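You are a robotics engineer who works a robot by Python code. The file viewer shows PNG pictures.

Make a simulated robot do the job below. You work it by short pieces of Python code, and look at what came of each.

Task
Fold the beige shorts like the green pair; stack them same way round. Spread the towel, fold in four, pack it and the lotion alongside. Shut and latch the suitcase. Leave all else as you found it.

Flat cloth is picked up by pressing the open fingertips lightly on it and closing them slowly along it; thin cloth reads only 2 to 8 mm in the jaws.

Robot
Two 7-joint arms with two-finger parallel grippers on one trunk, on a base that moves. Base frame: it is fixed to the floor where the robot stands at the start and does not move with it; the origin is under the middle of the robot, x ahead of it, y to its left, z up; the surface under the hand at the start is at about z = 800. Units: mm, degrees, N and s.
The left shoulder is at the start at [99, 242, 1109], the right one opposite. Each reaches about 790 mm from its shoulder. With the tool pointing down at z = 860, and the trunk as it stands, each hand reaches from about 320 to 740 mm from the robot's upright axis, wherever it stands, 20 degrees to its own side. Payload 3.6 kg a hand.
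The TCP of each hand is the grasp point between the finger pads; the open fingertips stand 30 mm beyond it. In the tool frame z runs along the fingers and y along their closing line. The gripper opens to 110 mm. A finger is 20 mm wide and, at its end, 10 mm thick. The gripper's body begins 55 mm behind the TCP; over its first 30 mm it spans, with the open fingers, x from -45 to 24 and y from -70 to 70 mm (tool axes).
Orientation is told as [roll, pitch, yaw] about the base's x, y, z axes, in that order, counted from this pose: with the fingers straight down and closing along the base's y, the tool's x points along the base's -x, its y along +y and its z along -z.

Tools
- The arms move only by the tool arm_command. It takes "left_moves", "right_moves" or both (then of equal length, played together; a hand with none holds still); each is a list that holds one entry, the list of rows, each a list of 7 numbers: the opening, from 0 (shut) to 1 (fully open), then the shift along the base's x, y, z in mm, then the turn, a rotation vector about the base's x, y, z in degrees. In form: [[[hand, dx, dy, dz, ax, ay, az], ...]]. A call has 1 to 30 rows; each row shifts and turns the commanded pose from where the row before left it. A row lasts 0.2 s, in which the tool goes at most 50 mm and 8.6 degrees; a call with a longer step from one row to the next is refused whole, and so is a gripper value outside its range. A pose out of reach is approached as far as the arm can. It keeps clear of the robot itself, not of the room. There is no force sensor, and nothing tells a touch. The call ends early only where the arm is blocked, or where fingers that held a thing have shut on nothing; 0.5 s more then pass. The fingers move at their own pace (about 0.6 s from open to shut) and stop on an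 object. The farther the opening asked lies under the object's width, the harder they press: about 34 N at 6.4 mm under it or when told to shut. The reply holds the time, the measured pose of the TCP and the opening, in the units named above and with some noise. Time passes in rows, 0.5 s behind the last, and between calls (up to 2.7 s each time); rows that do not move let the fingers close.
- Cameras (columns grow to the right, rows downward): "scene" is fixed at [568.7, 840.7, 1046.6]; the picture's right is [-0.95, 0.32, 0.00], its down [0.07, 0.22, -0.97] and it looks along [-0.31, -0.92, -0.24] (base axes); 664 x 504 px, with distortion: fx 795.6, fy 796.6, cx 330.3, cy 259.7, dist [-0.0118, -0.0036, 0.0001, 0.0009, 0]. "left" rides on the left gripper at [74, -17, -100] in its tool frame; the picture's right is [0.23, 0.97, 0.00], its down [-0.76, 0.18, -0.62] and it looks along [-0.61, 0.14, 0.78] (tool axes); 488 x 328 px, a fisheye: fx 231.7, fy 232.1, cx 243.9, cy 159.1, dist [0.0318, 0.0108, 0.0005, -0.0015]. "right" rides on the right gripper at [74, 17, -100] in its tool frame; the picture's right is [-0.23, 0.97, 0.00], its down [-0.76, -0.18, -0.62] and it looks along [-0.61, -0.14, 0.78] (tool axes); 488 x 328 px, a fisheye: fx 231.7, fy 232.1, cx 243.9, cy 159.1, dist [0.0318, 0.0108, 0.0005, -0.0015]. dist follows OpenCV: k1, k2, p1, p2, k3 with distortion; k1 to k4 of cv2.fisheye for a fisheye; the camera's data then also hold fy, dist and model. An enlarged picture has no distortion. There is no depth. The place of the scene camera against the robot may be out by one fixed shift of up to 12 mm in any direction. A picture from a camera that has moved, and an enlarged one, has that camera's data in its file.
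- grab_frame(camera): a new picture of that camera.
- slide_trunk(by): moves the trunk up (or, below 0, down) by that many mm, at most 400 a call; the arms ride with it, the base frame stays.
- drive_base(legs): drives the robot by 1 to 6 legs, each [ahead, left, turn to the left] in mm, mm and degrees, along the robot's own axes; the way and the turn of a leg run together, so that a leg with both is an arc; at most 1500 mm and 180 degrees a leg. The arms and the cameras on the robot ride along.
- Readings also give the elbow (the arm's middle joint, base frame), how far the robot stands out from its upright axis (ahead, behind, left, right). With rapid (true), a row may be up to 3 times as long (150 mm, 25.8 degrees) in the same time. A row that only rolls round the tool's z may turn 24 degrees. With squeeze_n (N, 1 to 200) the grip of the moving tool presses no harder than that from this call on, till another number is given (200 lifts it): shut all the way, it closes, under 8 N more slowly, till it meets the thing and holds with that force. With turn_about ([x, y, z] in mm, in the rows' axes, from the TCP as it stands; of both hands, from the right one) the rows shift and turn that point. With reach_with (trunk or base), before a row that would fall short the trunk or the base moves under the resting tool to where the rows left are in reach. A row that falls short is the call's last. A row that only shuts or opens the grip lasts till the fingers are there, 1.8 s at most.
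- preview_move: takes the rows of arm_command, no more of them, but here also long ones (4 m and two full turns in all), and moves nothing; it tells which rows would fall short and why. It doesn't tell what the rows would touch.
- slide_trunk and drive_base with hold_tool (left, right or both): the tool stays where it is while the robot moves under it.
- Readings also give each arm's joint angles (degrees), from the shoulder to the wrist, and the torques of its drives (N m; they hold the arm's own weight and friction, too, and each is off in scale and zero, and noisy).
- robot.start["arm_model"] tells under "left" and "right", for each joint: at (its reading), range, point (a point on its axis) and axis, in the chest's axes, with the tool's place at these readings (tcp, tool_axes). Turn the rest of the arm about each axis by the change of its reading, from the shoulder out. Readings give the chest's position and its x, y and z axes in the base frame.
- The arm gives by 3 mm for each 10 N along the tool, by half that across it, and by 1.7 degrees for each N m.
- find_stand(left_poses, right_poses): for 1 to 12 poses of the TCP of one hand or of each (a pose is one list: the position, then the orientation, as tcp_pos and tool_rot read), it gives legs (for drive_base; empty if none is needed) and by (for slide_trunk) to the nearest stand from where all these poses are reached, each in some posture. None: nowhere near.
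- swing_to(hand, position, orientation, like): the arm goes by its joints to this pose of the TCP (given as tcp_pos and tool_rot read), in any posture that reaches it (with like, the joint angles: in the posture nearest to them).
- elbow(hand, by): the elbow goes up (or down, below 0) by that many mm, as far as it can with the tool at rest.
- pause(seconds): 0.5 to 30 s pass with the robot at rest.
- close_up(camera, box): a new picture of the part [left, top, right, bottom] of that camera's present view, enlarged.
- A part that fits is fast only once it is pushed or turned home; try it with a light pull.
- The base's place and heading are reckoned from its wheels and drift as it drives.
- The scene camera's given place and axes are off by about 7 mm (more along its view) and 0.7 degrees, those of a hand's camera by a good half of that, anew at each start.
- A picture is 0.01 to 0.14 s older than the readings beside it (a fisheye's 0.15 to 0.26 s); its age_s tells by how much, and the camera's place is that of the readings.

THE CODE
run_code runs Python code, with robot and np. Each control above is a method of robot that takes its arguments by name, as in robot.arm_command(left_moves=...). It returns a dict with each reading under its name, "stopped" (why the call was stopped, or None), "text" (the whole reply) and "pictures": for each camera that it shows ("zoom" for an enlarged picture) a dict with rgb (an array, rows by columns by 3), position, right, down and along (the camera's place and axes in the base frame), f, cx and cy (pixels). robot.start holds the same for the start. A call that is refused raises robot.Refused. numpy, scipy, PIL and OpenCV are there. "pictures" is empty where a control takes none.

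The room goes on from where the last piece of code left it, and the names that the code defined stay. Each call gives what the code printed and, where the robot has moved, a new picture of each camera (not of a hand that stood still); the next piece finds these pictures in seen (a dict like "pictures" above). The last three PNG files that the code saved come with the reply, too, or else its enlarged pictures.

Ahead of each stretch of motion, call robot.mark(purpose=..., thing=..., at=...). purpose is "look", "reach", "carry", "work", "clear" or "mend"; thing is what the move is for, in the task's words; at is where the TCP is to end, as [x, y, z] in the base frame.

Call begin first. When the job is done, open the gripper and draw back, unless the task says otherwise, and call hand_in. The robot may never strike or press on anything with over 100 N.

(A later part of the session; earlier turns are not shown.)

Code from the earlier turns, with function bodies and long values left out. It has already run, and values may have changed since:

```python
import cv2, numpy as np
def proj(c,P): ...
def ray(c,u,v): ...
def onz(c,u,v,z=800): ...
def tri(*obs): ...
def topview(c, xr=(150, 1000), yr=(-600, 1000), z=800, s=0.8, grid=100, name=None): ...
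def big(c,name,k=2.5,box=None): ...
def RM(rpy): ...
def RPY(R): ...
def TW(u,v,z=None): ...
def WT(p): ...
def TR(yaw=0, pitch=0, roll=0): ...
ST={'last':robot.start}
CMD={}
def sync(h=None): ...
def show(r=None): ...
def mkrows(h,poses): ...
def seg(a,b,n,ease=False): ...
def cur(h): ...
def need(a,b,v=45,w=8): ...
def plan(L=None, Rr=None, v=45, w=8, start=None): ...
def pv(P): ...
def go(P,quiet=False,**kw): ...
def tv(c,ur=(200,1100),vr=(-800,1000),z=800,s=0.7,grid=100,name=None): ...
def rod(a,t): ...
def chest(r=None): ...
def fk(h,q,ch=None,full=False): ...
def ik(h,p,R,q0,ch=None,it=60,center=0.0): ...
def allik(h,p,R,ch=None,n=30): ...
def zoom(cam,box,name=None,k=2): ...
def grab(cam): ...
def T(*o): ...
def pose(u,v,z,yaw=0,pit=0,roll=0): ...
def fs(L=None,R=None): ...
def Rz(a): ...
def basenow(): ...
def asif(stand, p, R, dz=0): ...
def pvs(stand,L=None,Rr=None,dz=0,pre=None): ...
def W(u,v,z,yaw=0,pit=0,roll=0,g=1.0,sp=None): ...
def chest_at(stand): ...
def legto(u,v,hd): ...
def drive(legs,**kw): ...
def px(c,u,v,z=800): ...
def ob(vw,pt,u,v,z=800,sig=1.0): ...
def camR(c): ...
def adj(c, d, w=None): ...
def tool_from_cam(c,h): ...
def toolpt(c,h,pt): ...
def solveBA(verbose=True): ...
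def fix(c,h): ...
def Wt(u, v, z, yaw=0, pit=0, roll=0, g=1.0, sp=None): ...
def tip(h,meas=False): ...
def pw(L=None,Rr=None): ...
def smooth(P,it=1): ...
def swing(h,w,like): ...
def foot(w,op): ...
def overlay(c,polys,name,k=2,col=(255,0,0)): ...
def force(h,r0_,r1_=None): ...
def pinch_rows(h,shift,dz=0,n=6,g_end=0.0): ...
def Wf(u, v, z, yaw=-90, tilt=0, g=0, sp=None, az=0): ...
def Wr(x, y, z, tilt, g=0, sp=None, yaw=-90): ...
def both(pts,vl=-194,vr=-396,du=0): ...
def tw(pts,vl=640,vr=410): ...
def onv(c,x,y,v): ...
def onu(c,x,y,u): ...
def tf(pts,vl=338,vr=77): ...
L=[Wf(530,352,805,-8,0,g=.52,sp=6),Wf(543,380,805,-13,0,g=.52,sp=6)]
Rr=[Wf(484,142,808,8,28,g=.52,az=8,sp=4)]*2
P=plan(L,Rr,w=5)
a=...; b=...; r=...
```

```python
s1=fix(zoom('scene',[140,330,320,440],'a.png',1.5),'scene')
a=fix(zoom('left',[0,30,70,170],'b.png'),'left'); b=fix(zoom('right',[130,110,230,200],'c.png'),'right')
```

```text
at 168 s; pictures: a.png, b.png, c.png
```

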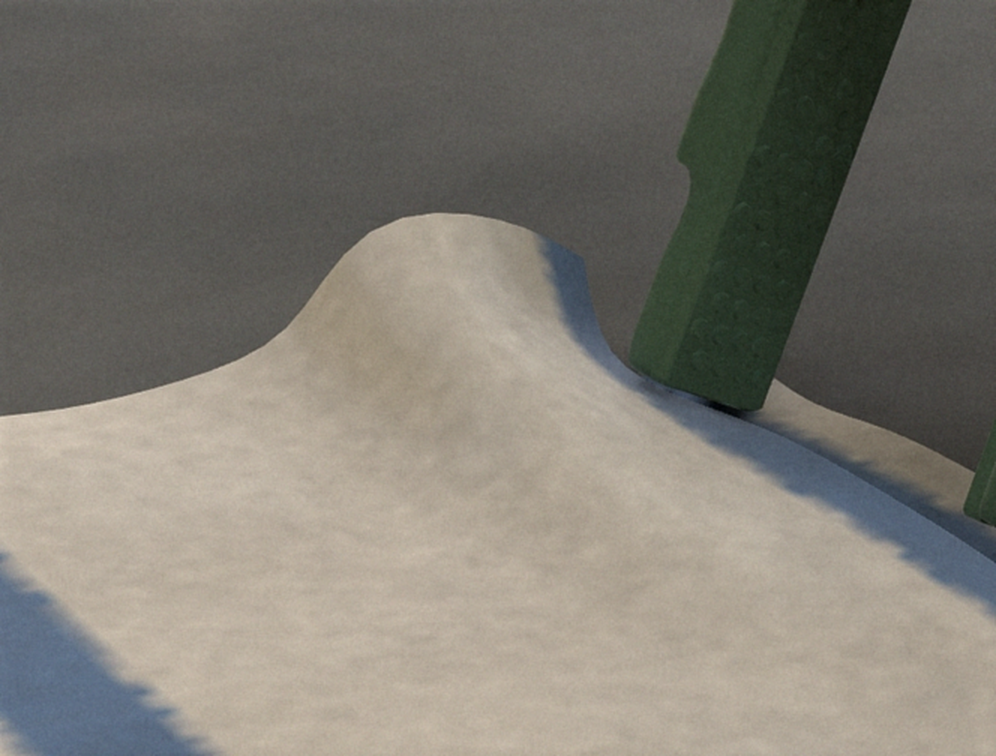

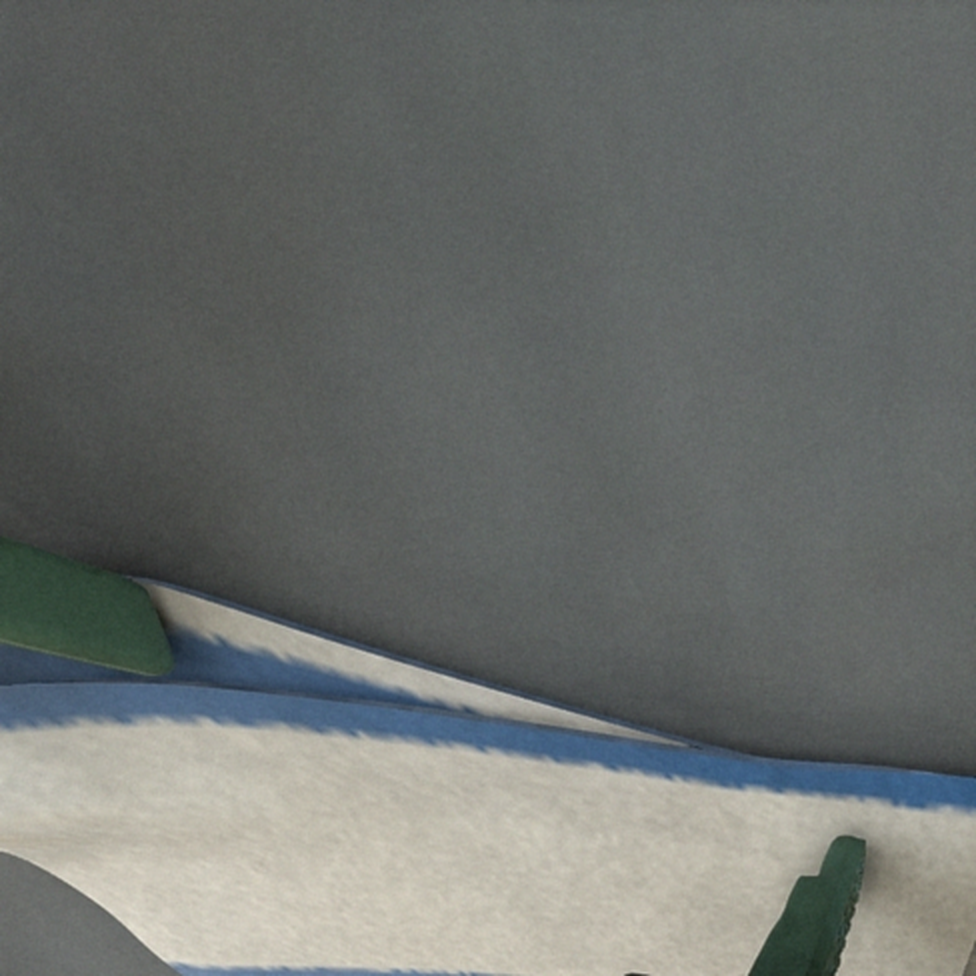

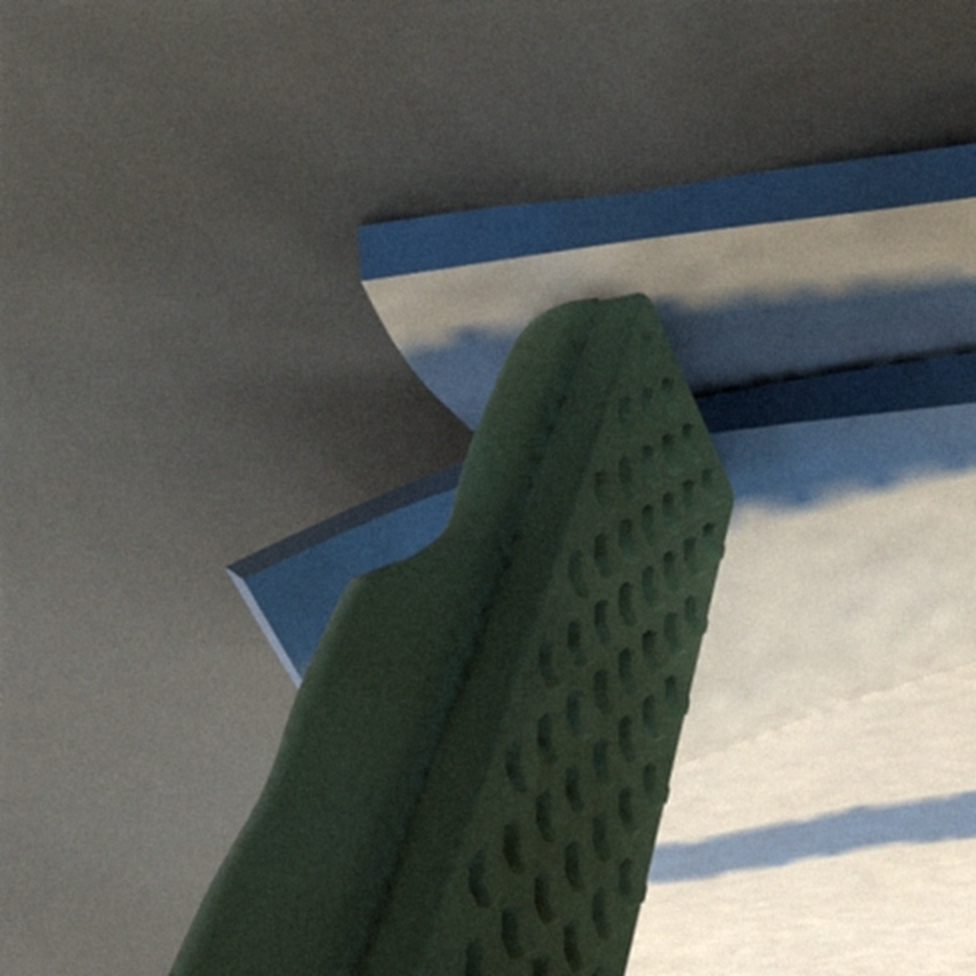

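```python
Rr=[Wf(480,142,828,6,26,g=.52,az=6,sp=12),Wf(500,150,862,-4,12,g=.52,az=-4,sp=22)]
robot.mark(purpose='clear',thing='towel',at=Rr[-1][0].tolist())
r=go(plan(None,Rr))
b=fix(zoom('right',[100,0,488,200]),'right'); tv(b,z=809,ur=(440,760),vr=(20,440),s=2.4,grid=20,name='a.png')
s1=fix(zoom('scene',[140,330,380,480],'b.png',1.5),'scene')
```

```text
t 169.3 stopped None base [-3.9, 226.9, 19.5] trunk [-225.0, 538.0]
  left uvz [543.1 377.8 836.2] rpy(table) [ -0.1  -0.1 -13.2] open 57.0 cmd [543. 380. 835.] q [  78.   39.  -74.  110.  112. -118.   94.] elb [ 406.1  633.3 1006. ]
  right uvz [492.2 149.6 891.8] rpy(table) [  0.  -12.1  -3.9] open 57.6 cmd [493.8 150.4 891.3] q [ 135.   14. -128.  124. -108.   62.  -89.] elb [ 442.6  -75.8 1255.9]
at 169 s; pictures: scene, right, a.png, b.png
```

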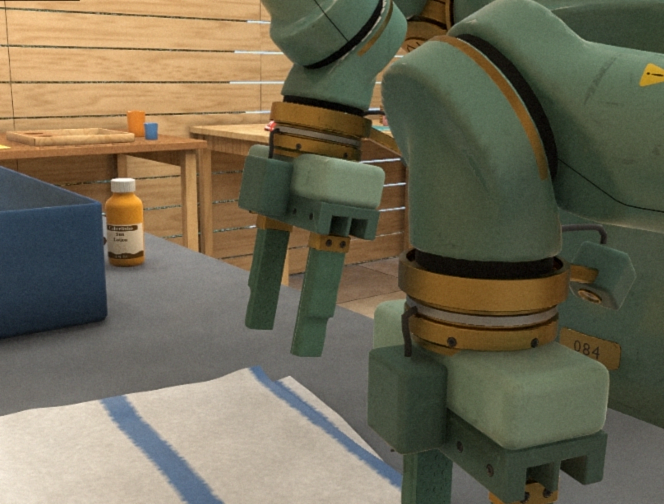

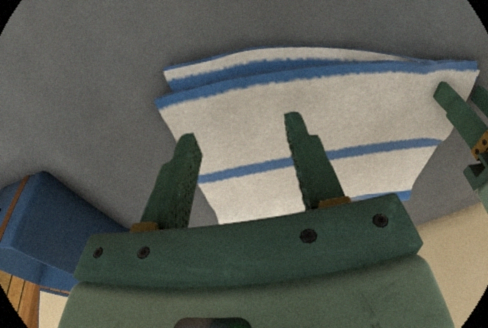

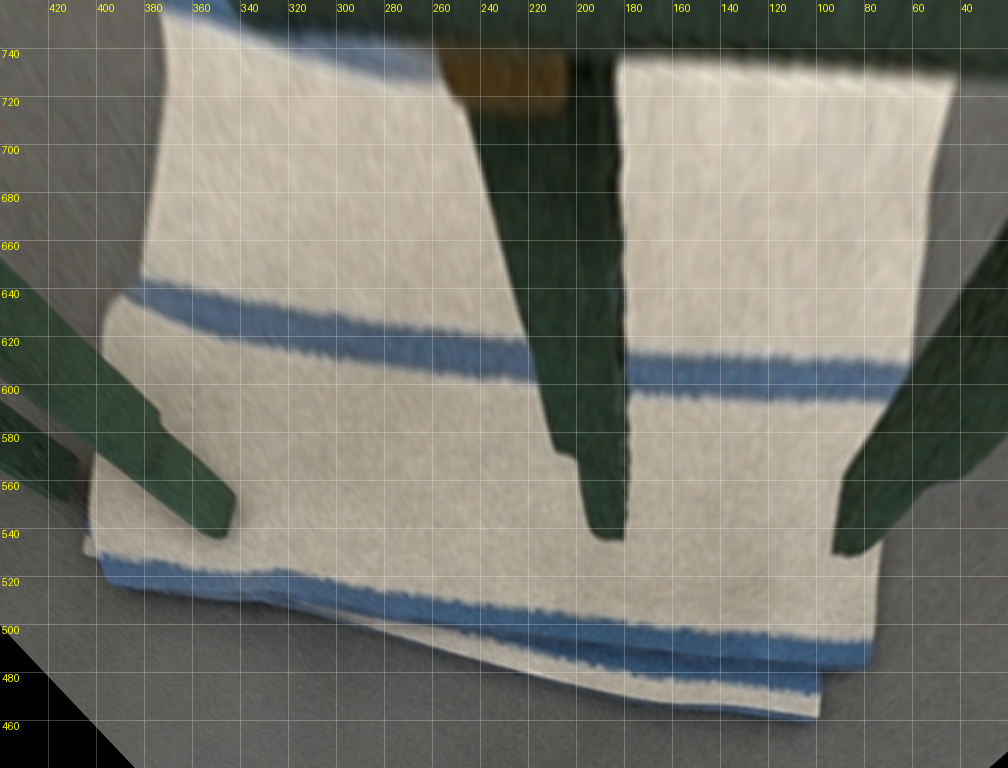

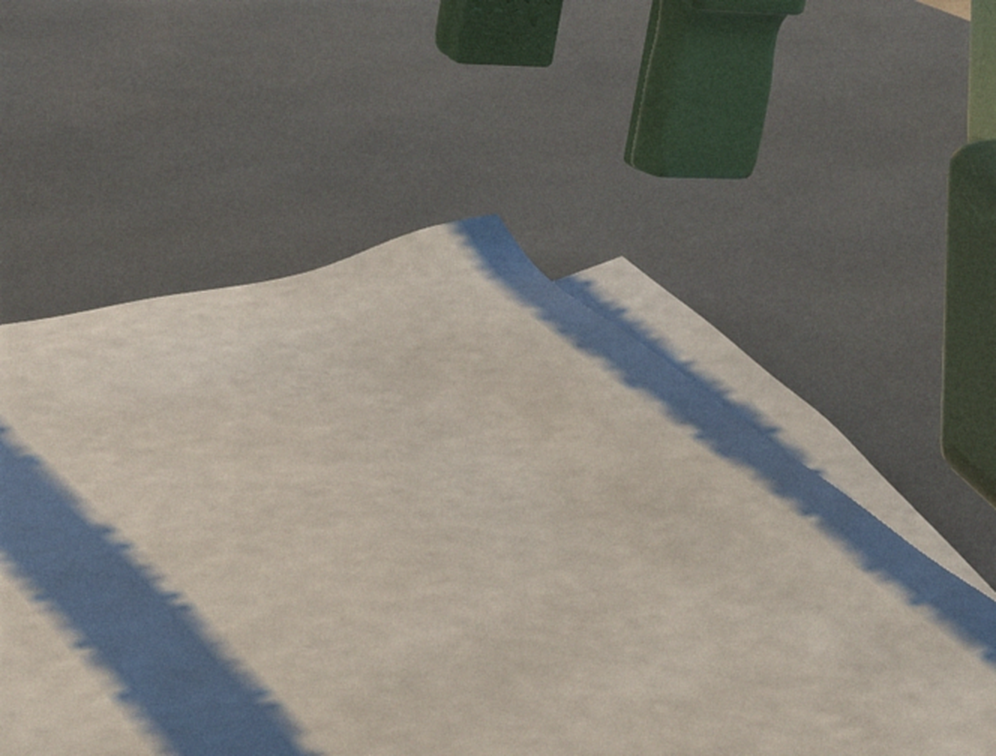

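```python
import inspect
print(basenow())
```

```text
(array([ -3.9, 226.9,   0. ]), 19.5)
at 169 s; pictures: none, as the robot has not moved
```

```python
s=grab('scene'); l=grab('left'); r_=grab('right')
big(s,'s.png',1.5); big(l,'l.png',2); big(r_,'r.png',2)
print(ST['last']['text'])
```

```text
t: 169.3
left_tcp_pos: [387.7, 536.1, 836.2]
left_tool_rot: [-0.1, -0.1, 6.1]
left_opening: 57.0
left_joint angles: [77.8, 39.1, -74.2, 110.4, 111.5, -118.1, 94.1]
left_joint torques: [7.47, 1.65, 7.28, 1.15, 0.17, -0.03, 0.07]
left_elbow: [174.0, 731.9, 1006.0]
right_tcp_pos: [415.1, 303.9, 891.8]
right_tool_rot: [0.0, -12.1, 15.4]
right_opening: 57.6
right_joint angles: [134.6, 13.6, -127.8, 123.8, -107.6, 62.3, -88.8]
right_joint torques: [14.09, 1.16, 4.61, -0.39, -0.15, -0.21, 0.0]
right_elbow: [442.8, 74.8, 1255.9]
right joints allow a turn about the tool's z of: [300.0, -80.0]
trunk travel left (down, up): [-225.0, 538.0]
robot x, y, heading: [-3.9, 226.9, 19.5]
stands out: [530.0, 310.0, 480.0, 360.0]
chest position: [70.9, 252.7, 1112.8]
chest axes: [[0.9185, 0.327, -0.2222], [-0.3354, 0.9421, 0.0001], [0.2094, 0.0745, 0.975]]
at 169 s; pictures: s.png, l.png, r.png
```

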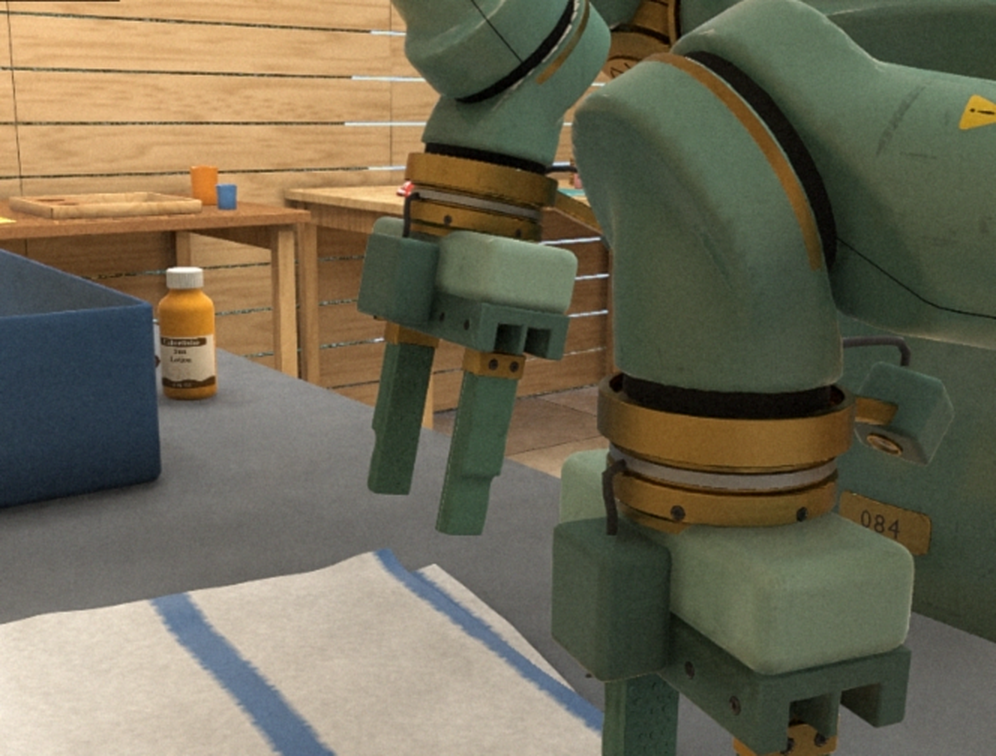

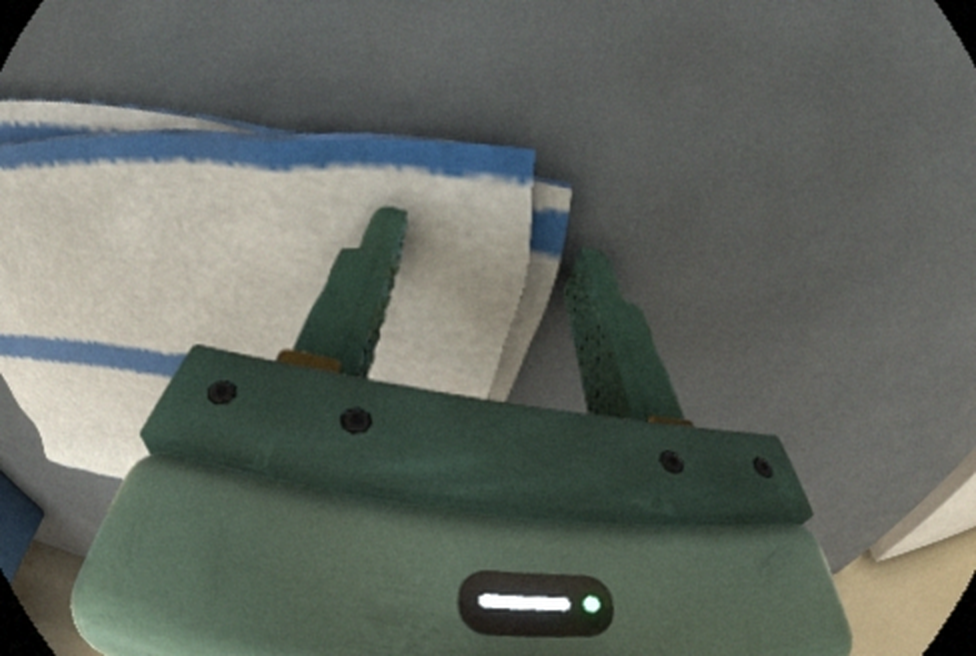

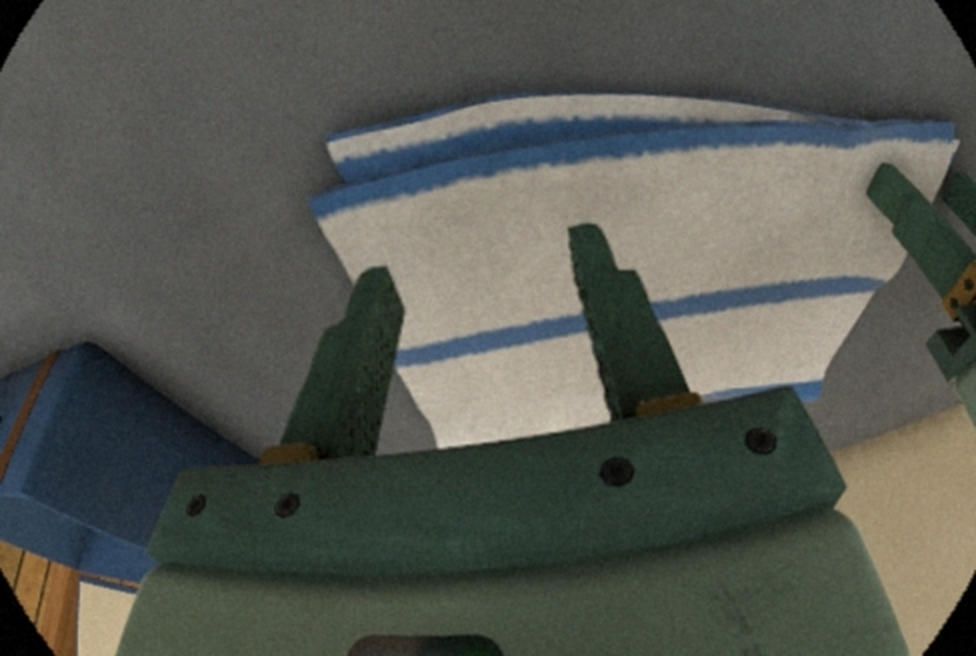

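```python
zr=zoom('right',(60,0,488,260),None); cr=fix(zr,'right')
tv(cr,(400,800),(-20,470),803,2,50,'tv.png')
YA=-8
Lp=[Wf(548,374,830,-12,0,.52),Wf(640,290,850,-10,3,.52),Wf(708,212,828,YA,5,.52),Wf(712,208,812,YA,5,.52)]
Rp=[Wf(500,155,862,-4,11,.52),Wf(500,200,850,-6,7,.52),Wf(502,238,828,YA,4,.52),Wf(502,240,816,YA,4,.52)]
P=plan(Lp,Rp); print(len(P['left'])); pv(P)
# lift
pw([Lp[-1],Wf(712,208,1110,YA,15,0)],[Rp[-1],Wf(502,240,1110,YA,4,0)])
for st in [(115,-470,-10),(120,-470,-15)]:
  for tl in (20,28):
    pvs(st,[Wf(790,-600,1100,0,tl,0),Wf(790,-700,1040,0,tl,0),Wf(790,-712,940,0,tl,0),Wf(790,-570,835,0,tl,0)],
           [Wf(577,-600,1100,0,5,0),Wf(577,-700,1040,0,5,0),Wf(577,-712,940,0,5,0),Wf(577,-570,835,0,5,0)])
```

```text
8
8 rows: every row is in reach
every row is in reach
(115, -470, -10) 0 left hand would fall short: row 1, 2, 3, 4 (row 1: the arm is stretched; short by 13.0 mm and 1.0 degrees; another posture of the arm reaches the last pose; with reach_with the robot looks for a place from which the rows are in reach)
(115, -470, -10) 0 left hand would fall short: row 2, 3, 4 (row 2: joint 2 at its end (1 is at the shoulder); short by 76.0 mm and 0.0 degrees; another posture of the arm reaches the last pose; with reach_with the robot looks for a place from which the rows are in reach)
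(120, -470, -15) 0 left hand would fall short: row 2, 3 (row 2: the arm is stretched; short by 72.0 mm and 0.0 degrees; another posture of the arm reaches the last pose; with reach_with the robot looks for a place from which the rows are in reach)
(120, -470, -15) 0 left hand would fall short: row 2, 3 (row 2: joint 2 at its end (1 is at the shoulder); short by 19.0 mm and 0.0 degrees; another posture of the arm reaches the last pose; with reach_with the robot looks for a place from which the rows are in reach)
at 169 s; pictures: scene, tv.png
```

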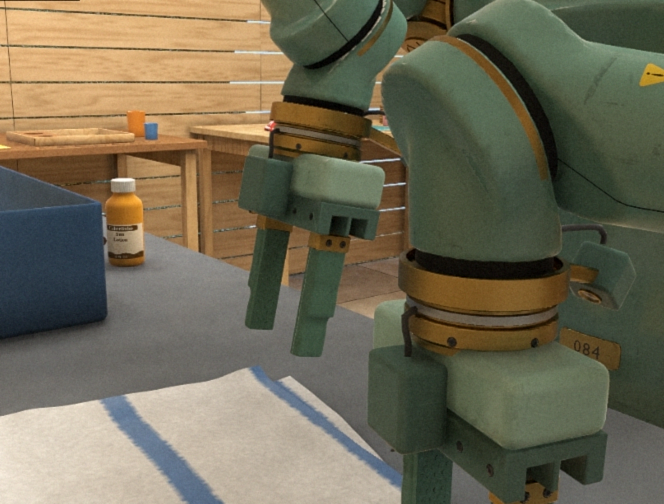

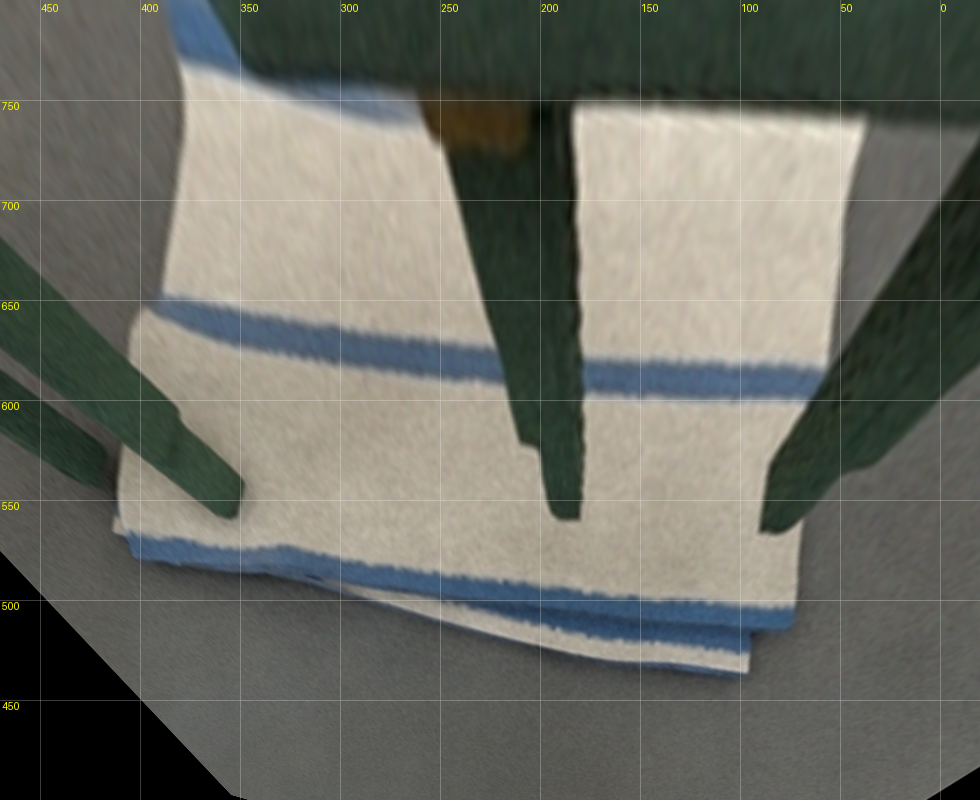

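```python
def pvq(stand,L=None,Rr=None,dz=0):
    P={}
    for k,W_ in (('left',L),('right',Rr)):
        if W_: P[k]=[asif(stand,w[0],w[1],dz)+(w[2],) for w in W_]
    r=robot.preview_move(**{k+'_moves':[mkrows(k,x)] for k,x in P.items()}); return r['text']
for st in [(115,-470,-10),(110,-470,-20),(100,-460,-25)]:
  for tl,az in ((20,0),(25,-35),(32,-45)):
    t2=np.degrees(np.arcsin(np.sin(np.radians(tl))*np.sin(np.radians(-az))))
    print(st,tl,az,pvq(st,[Wf(770,-520,1090,0,tl,0,az=az),Wf(790,-600,1060,0,tl,0,az=az),Wf(790,-690,980,0,tl,0,az=az),Wf(790,-712,940,0,tl,0,az=az),Wf(790,-570,835,0,tl,0,az=az)],
           [Wf(557,-520,1090,0,t2,0,az=-85),Wf(577,-600,1060,0,t2,0,az=-85),Wf(577,-690,980,0,t2,0,az=-85),Wf(577,-712,940,0,t2,0,az=-85),Wf(577,-570,835,0,t2,0,az=-85)])[:200])
```

```text
(115, -470, -10) 20 0 left hand would fall short: row 3, 4, 5 (row 3: joint 2 at its end (1 is at the shoulder); short by 111.0 mm and 0.0 degrees; another posture of the arm reaches the last pose; with reach_with the robo
(115, -470, -10) 25 -35 left hand would fall short: row 3, 4 (row 3: joint 2 at its end (1 is at the shoulder); short by 7.0 mm and 0.0 degrees; another posture of the arm reaches the last pose; with reach_with the robot loo
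(115, -470, -10) 32 -45 every row is in reach
(110, -470, -20) 20 0 left hand would fall short: row 4 (row 4: the arm is stretched; short by 35.0 mm and 0.0 degrees; another posture of the arm reaches the last pose; with reach_with the robot looks for a place from whi
(110, -470, -20) 25 -35 every row is in reach
(110, -470, -20) 32 -45 every row is in reach
(100, -460, -25) 20 0 every row is in reach
(100, -460, -25) 25 -35 right hand would fall short: row 1, 2 (row 1: joint 2, 7 at its end (1 is at the shoulder); short by 6.0 mm and 1.0 degrees; the last pose is in reach with the trunk moved by -150.0 mm; with reach_wit
(100, -460, -25) 32 -45 right hand would fall short: row 1, 2 (row 1: joint 2, 7 at its end (1 is at the shoulder); short by 23.0 mm and 3.0 degrees; the last pose is in reach with the trunk moved by -150.0 mm; with reach_wi
at 169 s; pictures: scene
```

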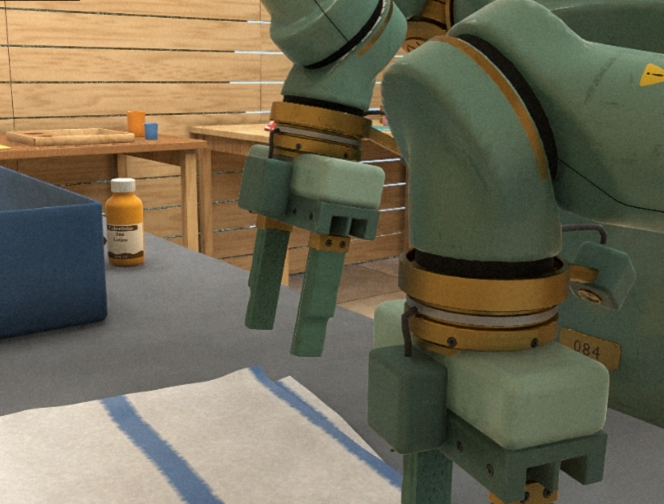

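```python
robot.mark(purpose='reach',thing='towel (centre line, for the second fold)',at=[float(x) for x in Wf(712,208,802,YA,5)[0]])
Lp=[Wf(548,374,830,-12,0,.52),Wf(640,290,850,-10,3,.52),Wf(708,212,832,YA,5,.52),Wf(712,208,820,YA,5,.52)]
Rp=[Wf(500,155,862,-4,11,.52),Wf(502,200,850,-6,7,.52),Wf(507,238,832,YA,4,.52),Wf(507,240,822,YA,4,.52)]
P=smooth(plan(Lp,Rp)); r=go(P)
fl=fr=ST['last']
zl=zoom('left',(100,20,420,260),None); cl=fix(zl,'left'); zr=zoom('right',(70,20,390,260),None); cr=fix(zr,'right')
overlay(cl,foot(Wf(712,208,806,YA,5),57),'l.png'); overlay(cr,foot(Wf(507,240,810,YA,4),57),'r.png')
tv(cl,(440,800),(20,440),806,2,50,'tv.png')
```

```text
t 171.3 stopped None base [-3.9, 226.9, 19.5] trunk [-225.0, 538.0]
  left uvz [709.5 205.6 850.6] rpy(table) [ 0.8 -4.6 -8.3] open 57.0 cmd [709.4 208.  849.9] q [  89.   -9.  -71.   38.   96. -107.   70.] elb [ 466.4  384.5 1043.9]
  right uvz [503.8 239.2 852.1] rpy(table) [ 0.4 -4.  -7.9] open 57.6 cmd [504.9 240.  851.9] q [ 123.    0. -123.  103.  -97.   65.  -95.] elb [ 469.4   -2.5 1199.9]
at 171 s; pictures: scene, right, left, l.png, r.png, tv.png
```

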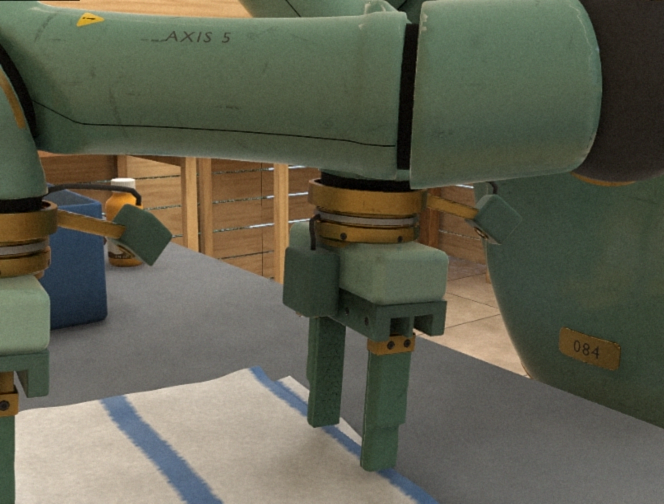

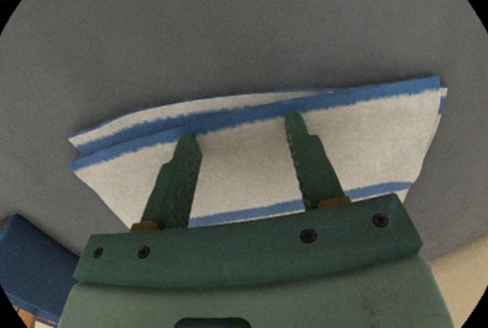

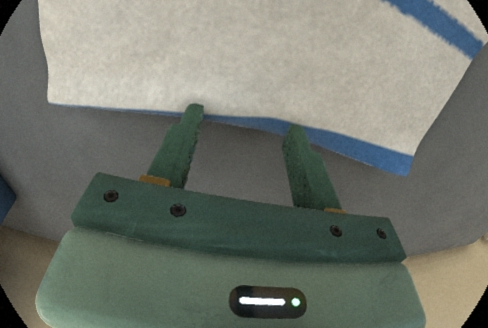

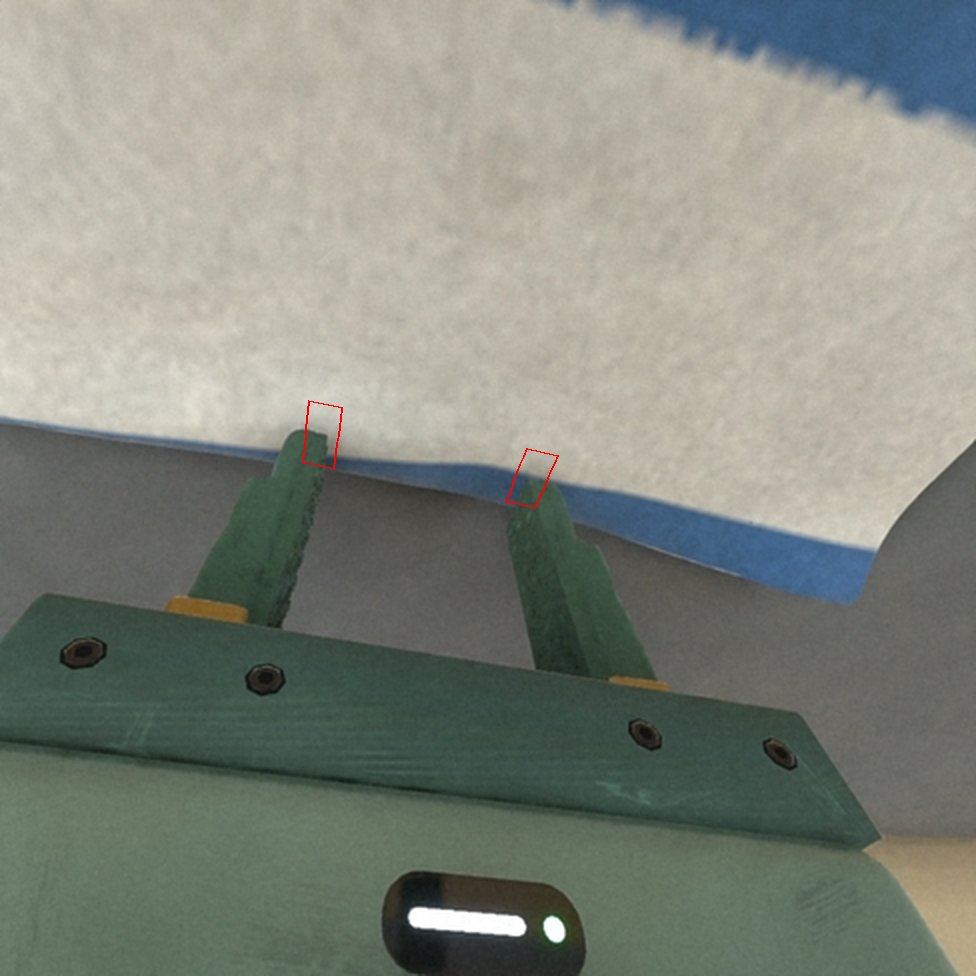

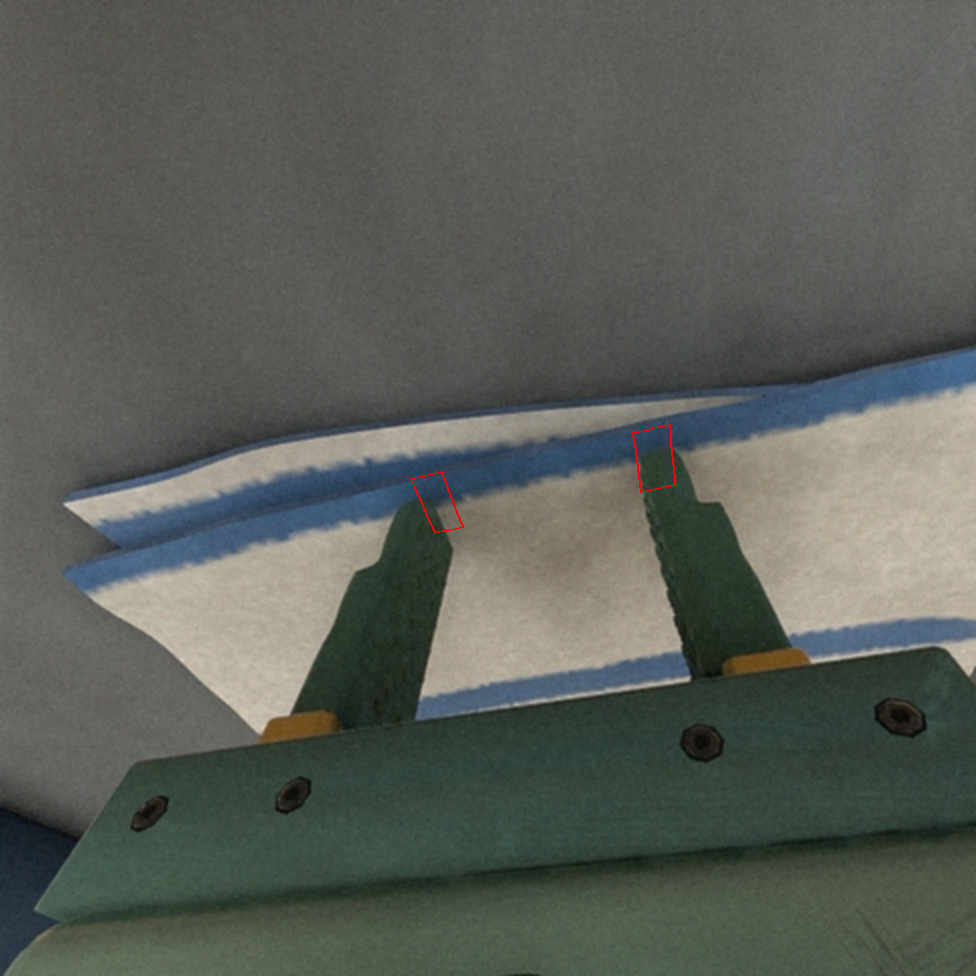

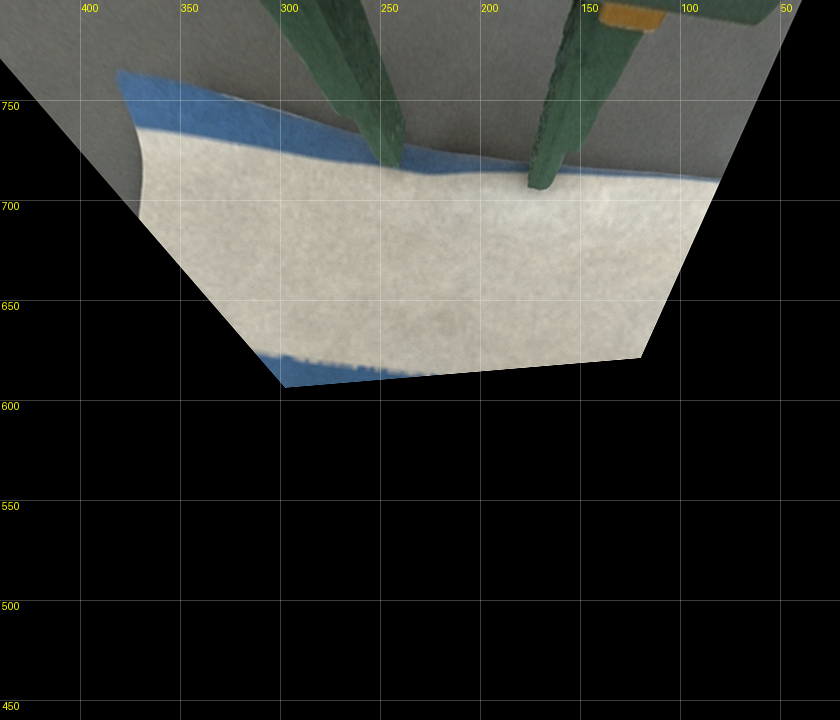

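```python
c=fix(seen['left'],'left')
for z in (803,808):
    print(z,[WT(onz(c,x,y,z)).round(0) for x,y in ((48.5,102),(408,174))])
c=fix(seen['right'],'right')
for z in (805,810):
    print(z,[WT(onz(c,x,y,z)).round(0) for x,y in ((69,165),(68,139),(439,77),(447,88))])
```

```text
803 [array([706.,  36., 803.]), array([764., 386., 803.])]
808 [array([704.,  42., 808.]), array([760., 380., 808.])]
805 [array([484.,  69., 805.]), array([462.,  96., 805.]), array([518., 398., 805.]), array([531., 409., 805.])]
810 [array([482.,  77., 810.]), array([460., 102., 810.]), array([515., 394., 810.]), array([527., 404., 810.])]
at 171 s; pictures: none, as the robot has not moved
```

```python
robot.mark(purpose='reach',thing='towel (centre line, for the second fold)',at=[float(x) for x in Wf(707,215,802.5,-8.5,5)[0]])
P=plan([Wf(707,215,814,-8.5,5,.52),Wf(707,215,802.5,-8.5,5,.52,6)],[Wf(507,243,817,-8.5,4,.52),Wf(507,243,806,-8.5,4,.52,6)])
r=go(P)
print(force('left',fl),tip('left',True)); print(force('right',fr),tip('right',True))
```

```text
t 172.2 stopped None base [-3.9, 226.9, 19.5] trunk [-225.0, 538.0]
  left uvz [704.2 212.6 836.3] rpy(table) [ 0.7 -4.9 -8.3] open 56.7 cmd [704.4 215.  832.4] q [  86.   -6.  -71.   43.   94. -106.   71.] elb [ 466.3  399.3 1031.8]
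  right uvz [503.8 242.3 840.3] rpy(table) [ 0.5 -4.2 -8.4] open 57.3 cmd [504.9 243.  835.9] q [ 121.   -1. -124.  102.  -98.   64.  -94.] elb [ 471.6    3.4 1191. ]
(array([1.1, 1. , 5.1]), [-3.05, -0.71, -0.59, -0.8, 0.47, 0.0, -0.08]) [706.8 212.6 806.4]
(array([ 1. , -2.8, 12.9]), [-4.48, -2.35, -2.16, 1.1, 0.43, -0.2, -0.04]) [506.  242.2 810.4]
at 172 s; pictures: scene, right, left
```

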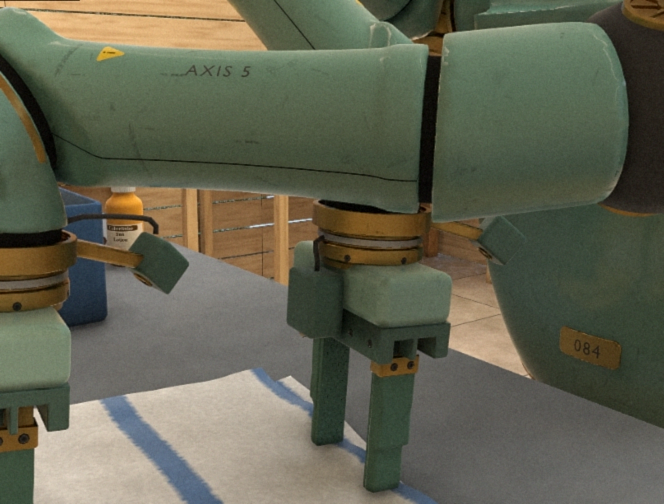

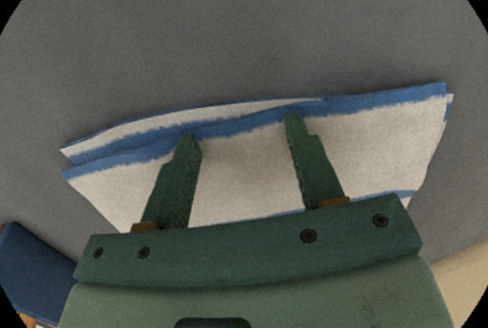

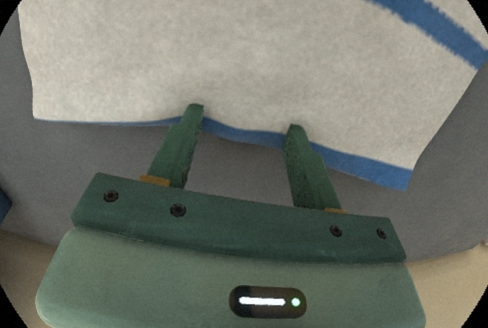

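```python
robot.mark(purpose='work',thing='towel (pinch the centre line)',at=[float(x) for x in CMD['left']['p']])
P={'left':pinch_rows('left',0,0,6),'right':pinch_rows('right',0,0,6)}
r=go(P)
zl=zoom('left',(150,50,350,200),'l.png',1.5); zr=zoom('right',(140,50,340,200),'r.png',1.5); zs=zoom('scene',(240,340,480,504),'s.png',1.5)
```

```text
t 180.1 stopped None base [-3.9, 226.9, 19.5] trunk [-225.0, 538.0]
  left uvz [703.4 211.8 836.1] rpy(table) [ 0.6 -4.9 -8.4] open 6.6 cmd [704.4 215.  832.4] q [  86.   -6.  -71.   43.   94. -107.   71.] elb [ 466.2  399.4 1031. ]
  right uvz [502.9 242.4 840.3] rpy(table) [ 0.4 -4.2 -8.6] open 8.7 cmd [504.9 243.  835.9] q [ 121.   -1. -124.  102.  -98.   64.  -93.] elb [ 471.9    4.3 1192. ]
at 180 s; pictures: scene, right, left, l.png, r.png, s.png
```

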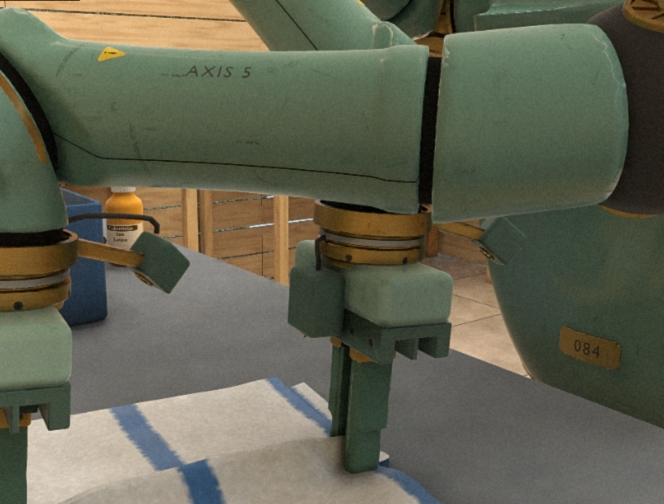

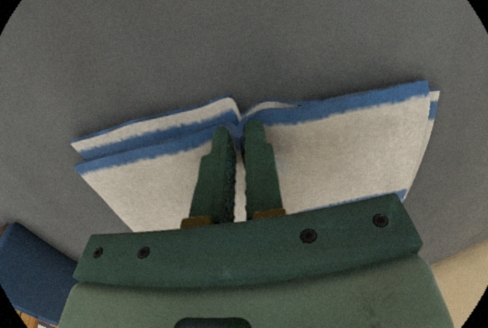

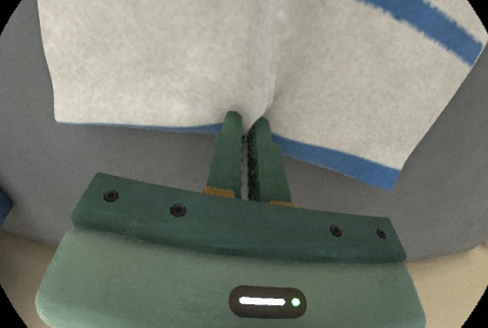

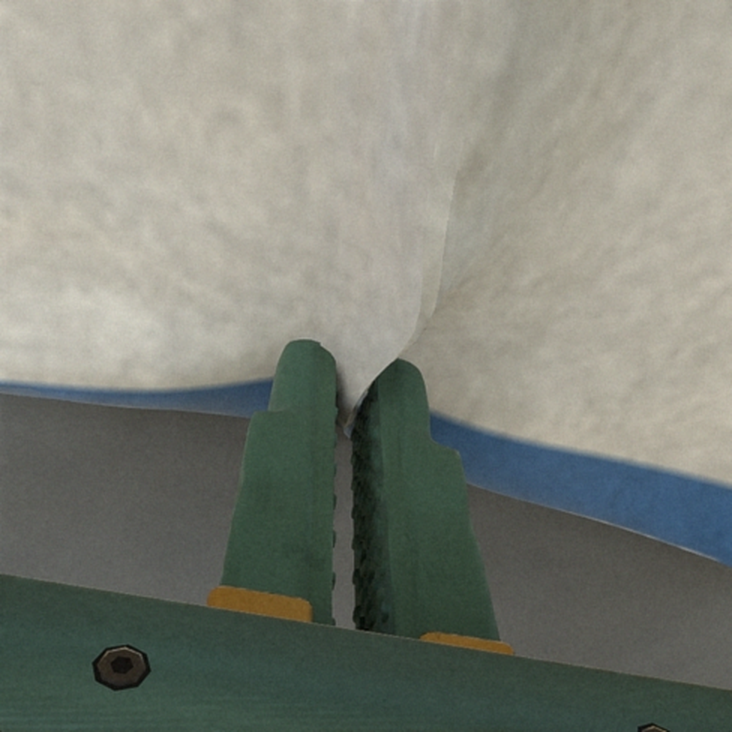

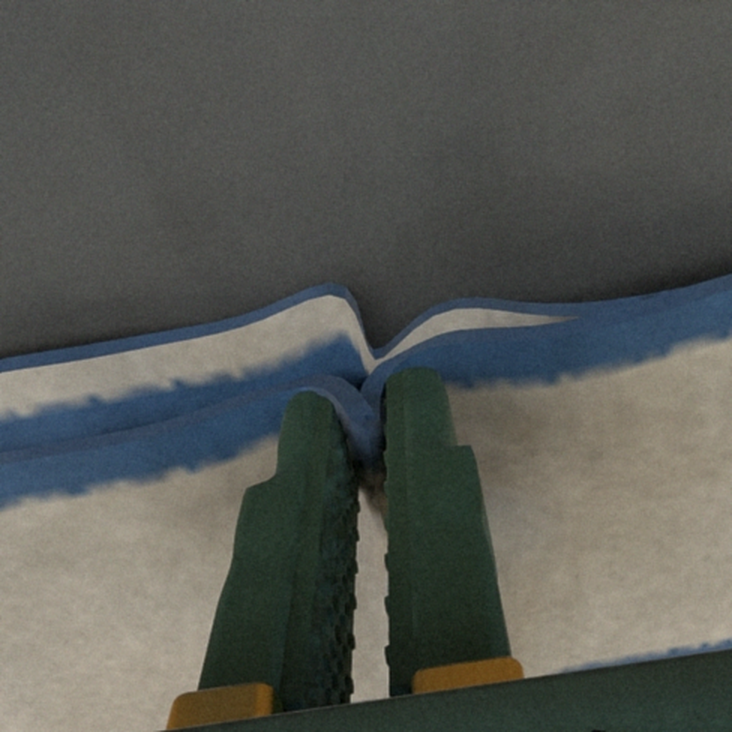

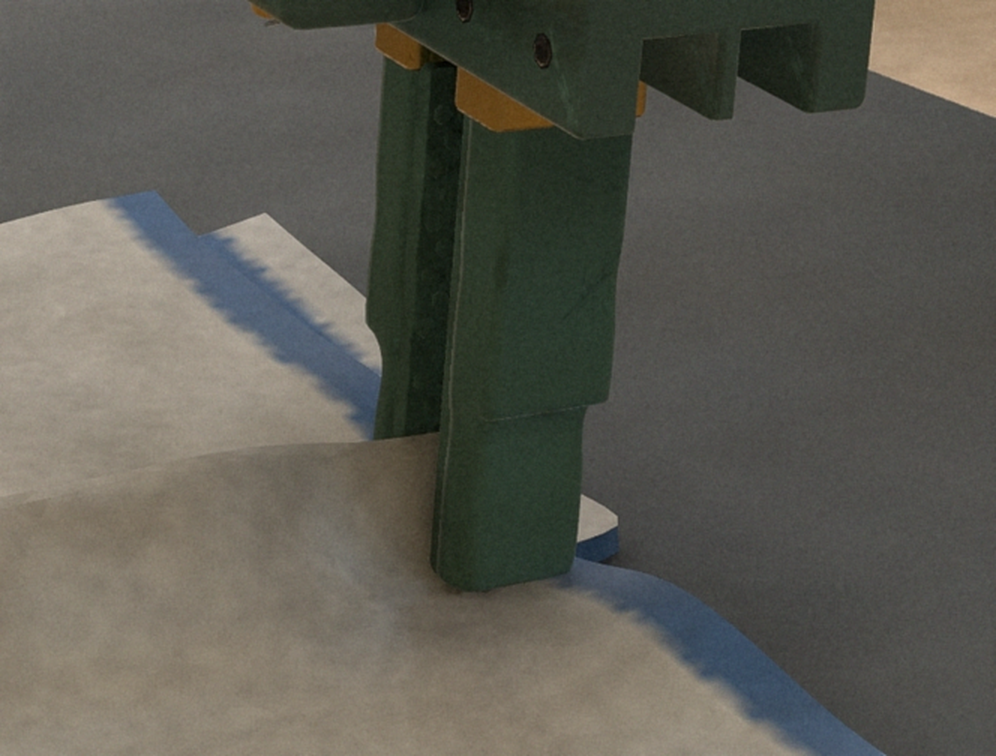

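```python
robot.mark(purpose='work',thing='towel (fold in four by lifting its centre line)',at=[float(x) for x in Wf(708,213,960,-8.5,5)[0]])
P=plan([Wf(707,214,825,-8.5,5,0,12),Wf(708,213,960,-8.5,5,0,30)],[Wf(507,243,829,-8.5,4,0,12),Wf(506,243,964,-8.5,4,0,30)])
r=go(P)
big(seen['scene'],'s.png',1.5); big(seen['right'],'r.png',2); big(seen['left'],'l.png',2)
```

```text
t 182.1 stopped None base [-3.9, 226.9, 19.5] trunk [-225.0, 538.0]
  left uvz [706.6 211.  989.4] rpy(table) [ 0.8 -4.7 -8.4] open 6.3 cmd [705.4 213.  989.9] q [ 101.   -7.  -65.   42.  112. -128.   83.] elb [ 475.5  393.  1113.1]
  right uvz [502.9 242.2 994.2] rpy(table) [ 0.5 -4.  -8.5] open 4.8 cmd [503.9 243.  993.9] q [ 137.    5. -112.  102.  -85.   80. -109.] elb [ 435.3  -27.4 1277. ]
at 182 s; pictures: scene, right, left, s.png, r.png, l.png
```

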